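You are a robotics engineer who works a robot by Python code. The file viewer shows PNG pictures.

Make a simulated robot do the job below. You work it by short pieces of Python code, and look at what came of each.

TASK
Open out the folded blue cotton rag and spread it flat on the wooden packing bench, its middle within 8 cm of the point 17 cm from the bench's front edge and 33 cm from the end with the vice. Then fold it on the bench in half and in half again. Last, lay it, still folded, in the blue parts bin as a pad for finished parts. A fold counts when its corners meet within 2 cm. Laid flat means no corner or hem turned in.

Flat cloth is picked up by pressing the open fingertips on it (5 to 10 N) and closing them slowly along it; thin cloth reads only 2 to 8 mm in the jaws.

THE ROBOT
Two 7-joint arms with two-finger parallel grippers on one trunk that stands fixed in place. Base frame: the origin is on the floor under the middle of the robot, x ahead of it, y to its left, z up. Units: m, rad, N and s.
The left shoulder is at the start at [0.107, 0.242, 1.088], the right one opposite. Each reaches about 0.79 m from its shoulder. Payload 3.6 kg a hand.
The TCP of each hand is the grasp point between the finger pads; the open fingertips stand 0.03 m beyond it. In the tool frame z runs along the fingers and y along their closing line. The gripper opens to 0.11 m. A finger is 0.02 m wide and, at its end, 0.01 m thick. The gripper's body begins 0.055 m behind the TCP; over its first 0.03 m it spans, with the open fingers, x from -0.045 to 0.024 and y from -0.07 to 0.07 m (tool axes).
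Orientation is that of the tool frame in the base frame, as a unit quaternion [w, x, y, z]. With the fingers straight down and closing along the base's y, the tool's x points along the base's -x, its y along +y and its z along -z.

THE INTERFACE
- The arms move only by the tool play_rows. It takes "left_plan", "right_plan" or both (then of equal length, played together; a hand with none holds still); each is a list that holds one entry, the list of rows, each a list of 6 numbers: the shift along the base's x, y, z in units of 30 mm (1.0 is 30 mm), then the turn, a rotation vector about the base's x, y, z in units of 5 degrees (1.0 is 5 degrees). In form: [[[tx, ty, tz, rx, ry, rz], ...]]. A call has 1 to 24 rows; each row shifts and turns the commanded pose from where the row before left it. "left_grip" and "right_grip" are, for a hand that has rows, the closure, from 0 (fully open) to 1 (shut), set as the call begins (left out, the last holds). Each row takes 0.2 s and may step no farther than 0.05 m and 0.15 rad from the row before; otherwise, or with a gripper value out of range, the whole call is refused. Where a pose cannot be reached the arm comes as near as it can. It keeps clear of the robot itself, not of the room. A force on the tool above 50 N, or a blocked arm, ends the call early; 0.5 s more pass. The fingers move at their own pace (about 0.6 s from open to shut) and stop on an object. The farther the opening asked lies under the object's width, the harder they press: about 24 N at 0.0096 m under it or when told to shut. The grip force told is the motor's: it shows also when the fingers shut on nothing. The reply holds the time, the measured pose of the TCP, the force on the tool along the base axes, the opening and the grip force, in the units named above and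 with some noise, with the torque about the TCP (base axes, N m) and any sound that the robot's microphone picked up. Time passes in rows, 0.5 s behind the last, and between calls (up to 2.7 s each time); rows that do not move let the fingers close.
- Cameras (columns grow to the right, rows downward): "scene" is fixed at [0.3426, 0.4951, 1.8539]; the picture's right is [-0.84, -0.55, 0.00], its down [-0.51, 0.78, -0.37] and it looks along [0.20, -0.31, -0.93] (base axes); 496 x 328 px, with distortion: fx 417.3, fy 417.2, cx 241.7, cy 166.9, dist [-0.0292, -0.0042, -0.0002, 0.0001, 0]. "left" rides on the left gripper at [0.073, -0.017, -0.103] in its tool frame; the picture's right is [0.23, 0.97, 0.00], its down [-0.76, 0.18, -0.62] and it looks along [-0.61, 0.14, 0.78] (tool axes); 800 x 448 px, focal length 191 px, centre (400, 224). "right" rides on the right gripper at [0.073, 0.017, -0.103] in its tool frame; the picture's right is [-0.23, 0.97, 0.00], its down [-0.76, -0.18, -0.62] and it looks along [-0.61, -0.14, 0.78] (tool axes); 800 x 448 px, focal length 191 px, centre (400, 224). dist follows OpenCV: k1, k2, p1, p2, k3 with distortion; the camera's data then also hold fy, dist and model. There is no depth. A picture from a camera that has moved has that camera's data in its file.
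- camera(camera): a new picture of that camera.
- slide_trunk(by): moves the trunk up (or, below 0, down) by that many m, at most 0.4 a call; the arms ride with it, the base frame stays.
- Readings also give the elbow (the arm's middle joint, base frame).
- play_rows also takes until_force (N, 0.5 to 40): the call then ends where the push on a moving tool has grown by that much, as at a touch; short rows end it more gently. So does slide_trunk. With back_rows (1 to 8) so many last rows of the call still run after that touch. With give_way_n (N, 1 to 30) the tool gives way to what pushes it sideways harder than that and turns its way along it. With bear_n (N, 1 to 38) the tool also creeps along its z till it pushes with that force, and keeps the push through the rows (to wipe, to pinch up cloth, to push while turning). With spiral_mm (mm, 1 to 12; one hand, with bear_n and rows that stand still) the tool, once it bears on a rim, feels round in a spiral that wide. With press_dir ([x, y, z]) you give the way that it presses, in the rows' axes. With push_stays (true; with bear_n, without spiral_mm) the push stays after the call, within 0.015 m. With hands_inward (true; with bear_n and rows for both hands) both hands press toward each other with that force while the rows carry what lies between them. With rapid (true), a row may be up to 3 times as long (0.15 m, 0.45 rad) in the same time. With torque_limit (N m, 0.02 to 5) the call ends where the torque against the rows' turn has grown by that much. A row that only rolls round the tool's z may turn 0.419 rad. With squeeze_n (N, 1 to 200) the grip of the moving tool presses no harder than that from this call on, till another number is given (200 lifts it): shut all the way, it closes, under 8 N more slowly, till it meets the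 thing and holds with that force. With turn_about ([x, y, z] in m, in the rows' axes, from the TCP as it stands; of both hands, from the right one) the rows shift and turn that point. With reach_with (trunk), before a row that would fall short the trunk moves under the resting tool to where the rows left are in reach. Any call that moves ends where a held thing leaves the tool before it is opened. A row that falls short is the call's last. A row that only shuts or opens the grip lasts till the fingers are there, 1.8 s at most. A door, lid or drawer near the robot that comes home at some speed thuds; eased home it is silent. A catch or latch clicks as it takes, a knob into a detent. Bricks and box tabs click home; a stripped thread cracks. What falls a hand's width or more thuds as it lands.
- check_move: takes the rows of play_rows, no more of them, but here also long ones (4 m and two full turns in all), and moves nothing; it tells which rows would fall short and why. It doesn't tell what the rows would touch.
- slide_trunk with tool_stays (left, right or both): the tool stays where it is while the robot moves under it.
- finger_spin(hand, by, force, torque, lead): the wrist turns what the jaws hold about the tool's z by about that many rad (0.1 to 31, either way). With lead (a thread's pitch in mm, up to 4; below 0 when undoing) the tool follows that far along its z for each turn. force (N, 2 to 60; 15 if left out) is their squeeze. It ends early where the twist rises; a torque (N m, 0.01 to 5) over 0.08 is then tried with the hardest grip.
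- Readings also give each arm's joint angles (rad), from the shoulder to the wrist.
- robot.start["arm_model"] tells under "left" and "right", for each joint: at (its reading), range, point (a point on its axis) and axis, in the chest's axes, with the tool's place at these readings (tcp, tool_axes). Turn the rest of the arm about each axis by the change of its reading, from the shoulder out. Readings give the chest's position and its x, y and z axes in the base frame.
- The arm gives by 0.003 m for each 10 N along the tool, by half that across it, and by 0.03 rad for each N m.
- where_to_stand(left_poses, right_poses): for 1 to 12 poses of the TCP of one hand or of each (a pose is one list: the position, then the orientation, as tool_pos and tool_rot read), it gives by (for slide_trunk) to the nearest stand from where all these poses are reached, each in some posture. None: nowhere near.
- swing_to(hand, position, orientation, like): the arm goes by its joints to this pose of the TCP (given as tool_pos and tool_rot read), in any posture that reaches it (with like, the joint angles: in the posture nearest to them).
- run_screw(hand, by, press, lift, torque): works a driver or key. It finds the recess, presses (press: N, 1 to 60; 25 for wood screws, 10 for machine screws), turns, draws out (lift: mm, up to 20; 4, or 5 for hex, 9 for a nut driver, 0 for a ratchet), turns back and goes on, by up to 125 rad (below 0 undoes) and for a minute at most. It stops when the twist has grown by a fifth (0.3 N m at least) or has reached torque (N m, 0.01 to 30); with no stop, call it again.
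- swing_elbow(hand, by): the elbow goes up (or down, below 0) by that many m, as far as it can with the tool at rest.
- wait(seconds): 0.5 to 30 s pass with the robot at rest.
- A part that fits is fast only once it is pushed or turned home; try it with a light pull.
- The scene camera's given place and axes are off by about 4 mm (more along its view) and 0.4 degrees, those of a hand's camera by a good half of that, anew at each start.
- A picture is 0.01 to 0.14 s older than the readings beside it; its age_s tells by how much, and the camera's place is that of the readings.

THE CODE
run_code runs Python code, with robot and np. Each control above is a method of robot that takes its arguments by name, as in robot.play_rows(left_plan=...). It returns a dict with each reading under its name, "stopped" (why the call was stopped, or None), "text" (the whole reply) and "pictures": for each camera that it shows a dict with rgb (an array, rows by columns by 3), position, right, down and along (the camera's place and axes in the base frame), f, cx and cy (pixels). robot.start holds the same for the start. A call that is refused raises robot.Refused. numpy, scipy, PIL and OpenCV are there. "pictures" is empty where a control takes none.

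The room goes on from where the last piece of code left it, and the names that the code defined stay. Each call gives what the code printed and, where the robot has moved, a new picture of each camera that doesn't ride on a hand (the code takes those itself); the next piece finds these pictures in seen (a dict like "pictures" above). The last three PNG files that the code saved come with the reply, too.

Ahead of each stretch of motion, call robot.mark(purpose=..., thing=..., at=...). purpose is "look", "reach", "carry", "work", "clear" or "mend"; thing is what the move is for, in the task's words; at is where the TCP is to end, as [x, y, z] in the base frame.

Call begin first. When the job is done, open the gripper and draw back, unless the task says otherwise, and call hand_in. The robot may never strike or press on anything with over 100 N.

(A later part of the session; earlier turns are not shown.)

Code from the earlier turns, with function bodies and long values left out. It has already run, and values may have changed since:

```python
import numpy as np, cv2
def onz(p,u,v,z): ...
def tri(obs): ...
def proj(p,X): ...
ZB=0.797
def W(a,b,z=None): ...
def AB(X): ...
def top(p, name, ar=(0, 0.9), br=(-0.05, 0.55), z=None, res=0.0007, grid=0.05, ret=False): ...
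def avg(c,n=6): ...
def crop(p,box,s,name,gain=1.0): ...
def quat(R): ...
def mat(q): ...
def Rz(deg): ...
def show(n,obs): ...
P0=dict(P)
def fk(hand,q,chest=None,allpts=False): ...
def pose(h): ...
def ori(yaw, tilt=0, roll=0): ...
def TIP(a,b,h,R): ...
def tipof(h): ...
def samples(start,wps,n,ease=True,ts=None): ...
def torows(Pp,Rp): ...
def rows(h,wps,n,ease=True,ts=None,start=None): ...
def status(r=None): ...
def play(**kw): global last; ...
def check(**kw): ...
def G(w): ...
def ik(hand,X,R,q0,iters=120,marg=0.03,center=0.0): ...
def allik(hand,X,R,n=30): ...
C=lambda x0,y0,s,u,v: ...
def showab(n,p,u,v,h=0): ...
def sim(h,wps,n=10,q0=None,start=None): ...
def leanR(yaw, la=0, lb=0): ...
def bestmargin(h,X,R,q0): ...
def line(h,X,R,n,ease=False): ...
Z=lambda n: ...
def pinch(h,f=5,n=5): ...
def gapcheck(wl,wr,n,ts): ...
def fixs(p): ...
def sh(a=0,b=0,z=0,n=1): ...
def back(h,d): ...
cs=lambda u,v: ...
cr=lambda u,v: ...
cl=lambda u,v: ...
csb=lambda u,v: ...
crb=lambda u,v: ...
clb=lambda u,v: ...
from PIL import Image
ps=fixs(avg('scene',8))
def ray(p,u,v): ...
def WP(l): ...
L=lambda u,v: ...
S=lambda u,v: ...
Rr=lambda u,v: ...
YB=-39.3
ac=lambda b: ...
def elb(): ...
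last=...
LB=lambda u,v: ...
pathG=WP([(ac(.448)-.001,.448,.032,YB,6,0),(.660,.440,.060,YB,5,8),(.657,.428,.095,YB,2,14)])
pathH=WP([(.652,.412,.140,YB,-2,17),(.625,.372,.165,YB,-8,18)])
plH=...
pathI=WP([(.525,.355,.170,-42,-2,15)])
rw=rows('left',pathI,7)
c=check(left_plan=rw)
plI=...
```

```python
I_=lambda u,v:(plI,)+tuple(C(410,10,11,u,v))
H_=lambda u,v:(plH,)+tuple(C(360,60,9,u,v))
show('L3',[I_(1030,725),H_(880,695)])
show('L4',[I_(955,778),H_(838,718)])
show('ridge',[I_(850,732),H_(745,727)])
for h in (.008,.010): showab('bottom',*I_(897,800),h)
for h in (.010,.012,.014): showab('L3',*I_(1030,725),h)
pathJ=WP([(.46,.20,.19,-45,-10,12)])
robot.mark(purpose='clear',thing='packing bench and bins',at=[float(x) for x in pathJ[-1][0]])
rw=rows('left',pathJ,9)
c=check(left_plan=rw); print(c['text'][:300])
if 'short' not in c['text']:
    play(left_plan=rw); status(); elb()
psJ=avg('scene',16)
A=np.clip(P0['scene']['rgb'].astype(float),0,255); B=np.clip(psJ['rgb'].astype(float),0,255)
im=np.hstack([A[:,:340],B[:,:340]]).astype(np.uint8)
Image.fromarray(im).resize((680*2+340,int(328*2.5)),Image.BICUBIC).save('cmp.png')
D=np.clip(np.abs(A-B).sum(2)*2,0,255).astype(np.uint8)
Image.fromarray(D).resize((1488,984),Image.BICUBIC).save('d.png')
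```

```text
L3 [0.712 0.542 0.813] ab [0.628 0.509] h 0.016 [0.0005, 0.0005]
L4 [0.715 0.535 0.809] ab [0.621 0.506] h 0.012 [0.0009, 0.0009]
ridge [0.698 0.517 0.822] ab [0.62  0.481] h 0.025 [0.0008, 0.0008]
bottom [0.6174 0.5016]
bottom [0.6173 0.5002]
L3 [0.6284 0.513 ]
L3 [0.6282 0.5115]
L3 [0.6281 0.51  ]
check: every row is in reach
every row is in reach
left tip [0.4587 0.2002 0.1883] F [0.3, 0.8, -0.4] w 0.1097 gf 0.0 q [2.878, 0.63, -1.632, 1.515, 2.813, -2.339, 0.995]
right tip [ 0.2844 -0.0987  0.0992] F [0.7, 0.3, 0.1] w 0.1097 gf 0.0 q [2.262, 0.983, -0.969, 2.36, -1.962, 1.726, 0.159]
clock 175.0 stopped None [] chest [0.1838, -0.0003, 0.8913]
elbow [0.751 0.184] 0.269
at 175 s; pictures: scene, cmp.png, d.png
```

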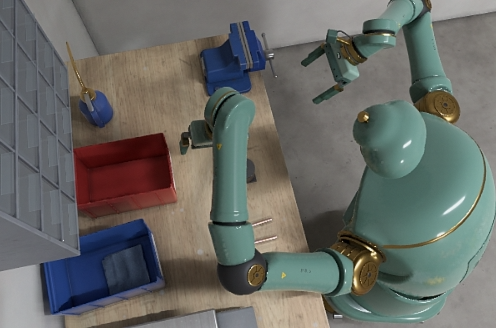

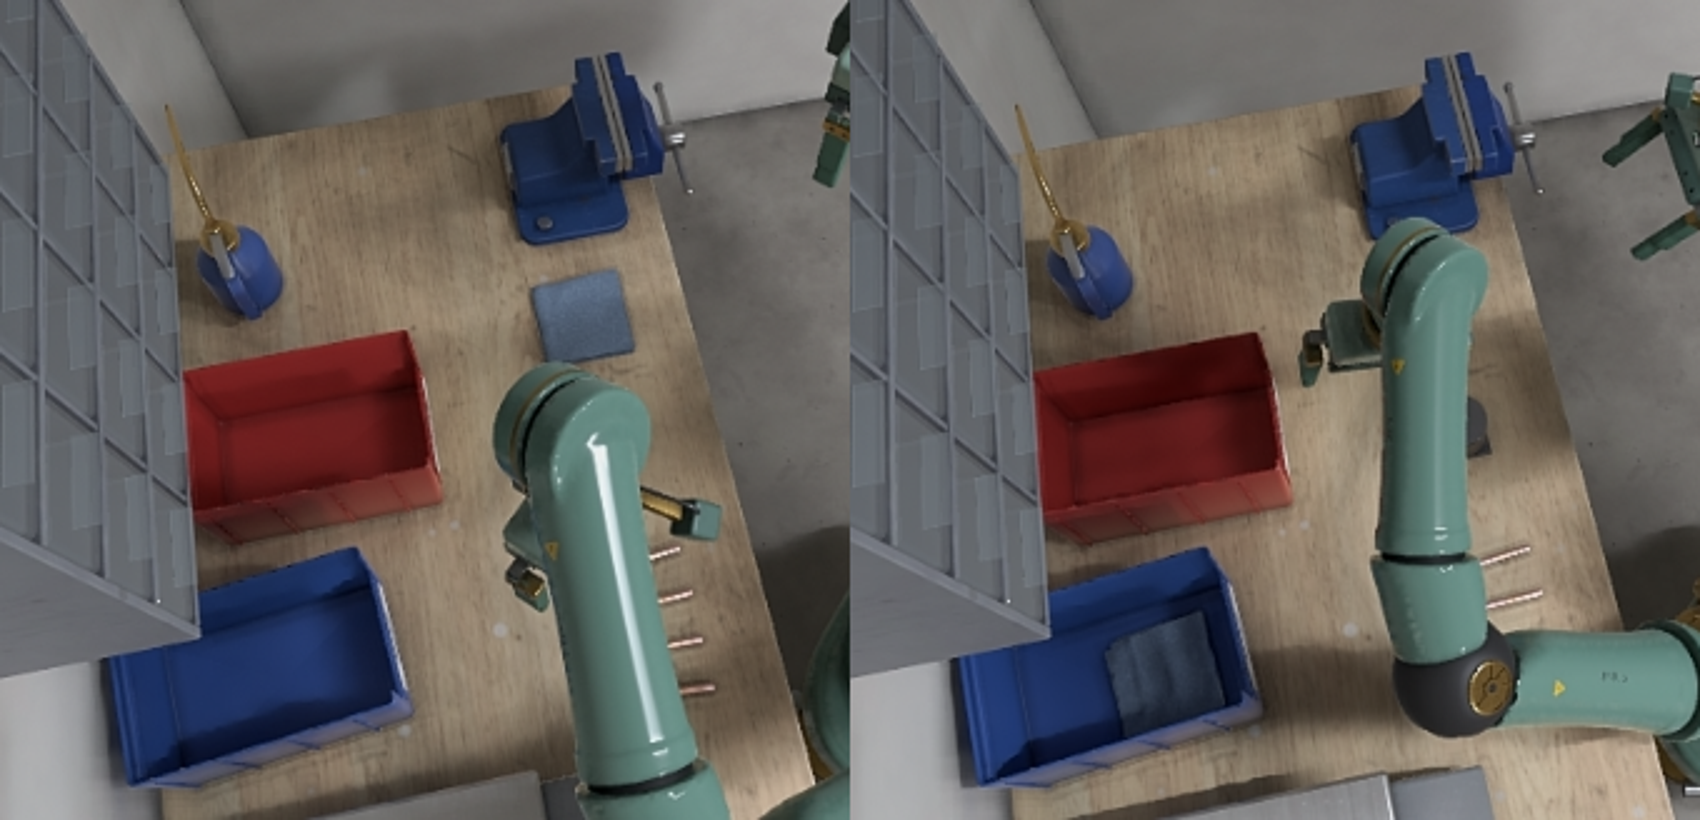

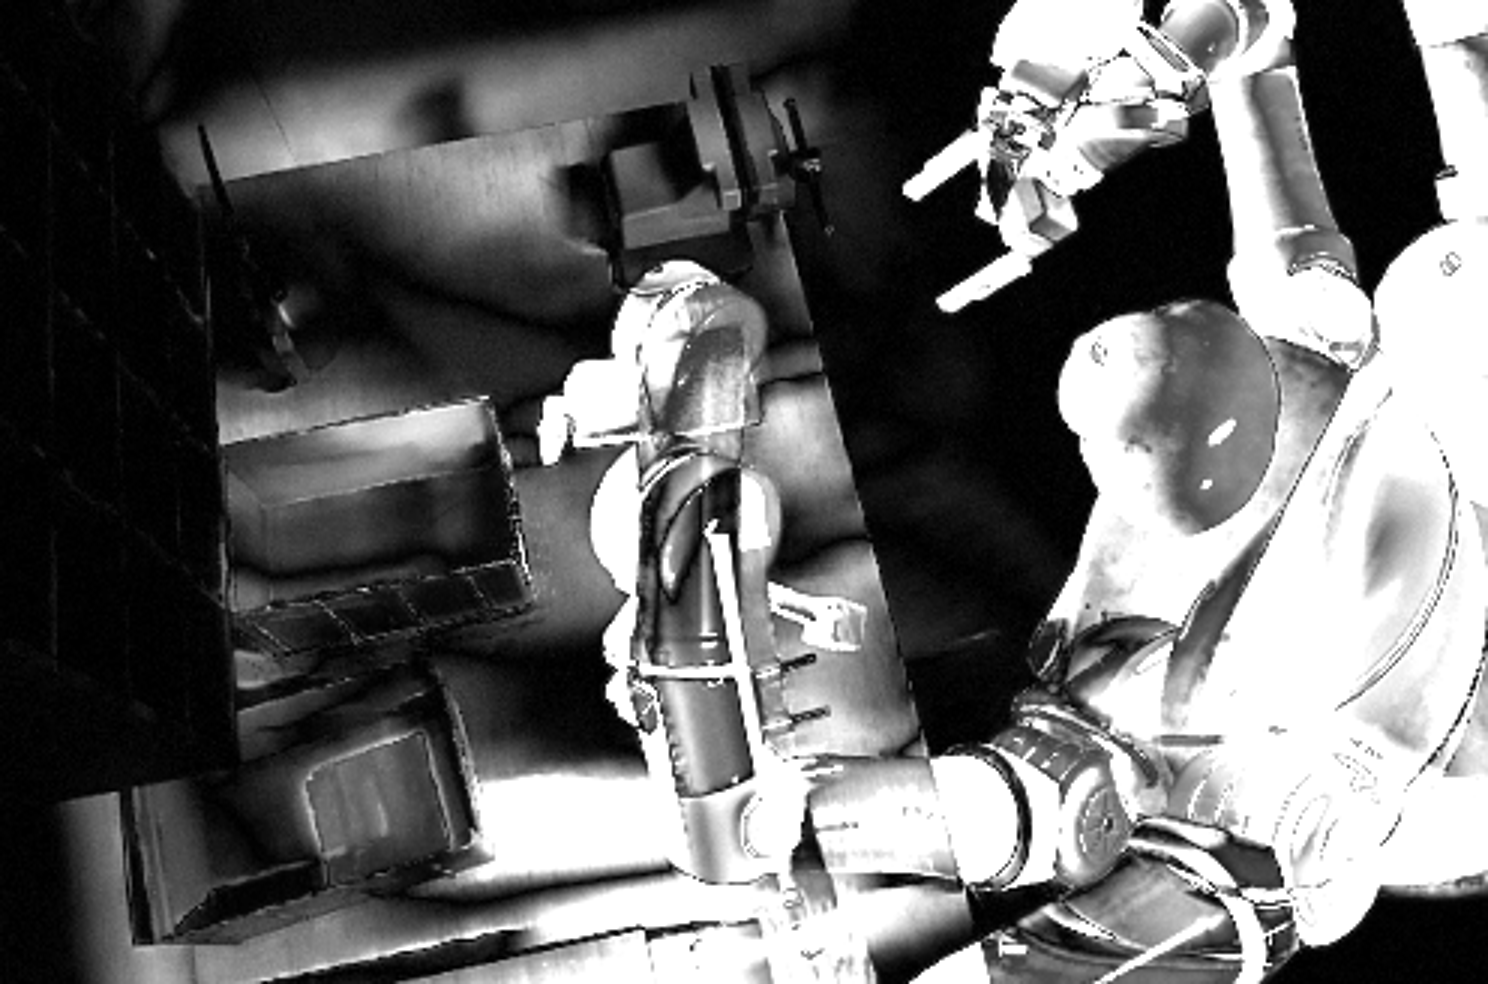

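```python
def red(p):
    x=p['rgb'].astype(float); return np.clip((x[...,0]-x[...,1])/(x[...,0]+x[...,1]+10)*4-0.8,0,1)
import cv2
ref=red(P0['scene'])
def shift(p,box):
    x0,y0,x1,y1=box
    a=ref[y0:y1,x0:x1].astype(np.float32); b=red(p)[y0:y1,x0:x1].astype(np.float32)
    M=np.eye(2,3,dtype=np.float32)
    cc,M=cv2.findTransformECC(a,b,M,cv2.MOTION_TRANSLATION,(3,100,1e-5),None,3)
    return np.round(M[:,2],2)
for nm,p in [('141 s',ps),('end',psJ)]:
    print(nm,shift(p,(145,124,175,150)),shift(p,(160,188,186,210)),shift(p,(80,200,110,222)))
print(last['text'][:200])
```

```text
141 s [0.11 0.6 ] [-0.94  1.34] [0.24 0.77]
end [0.09 0.73] [-0.3   0.48] [0.27 0.72]
clock: 175.0
left_tool_pos: [0.6056, 0.2035, 1.0142]
left_tool_rot: [0.12, 0.38, 0.915, 0.066]
left_ft_force: [0.3, 0.8, -0.4]
left_torque: [-0.02, 0.01, 0.0]
left_width: 0.1097
left_finger_force: 0.0
at 175 s; pictures: none, as the robot has not moved
```

Request:
hand_in()

```text
Handed in.
```

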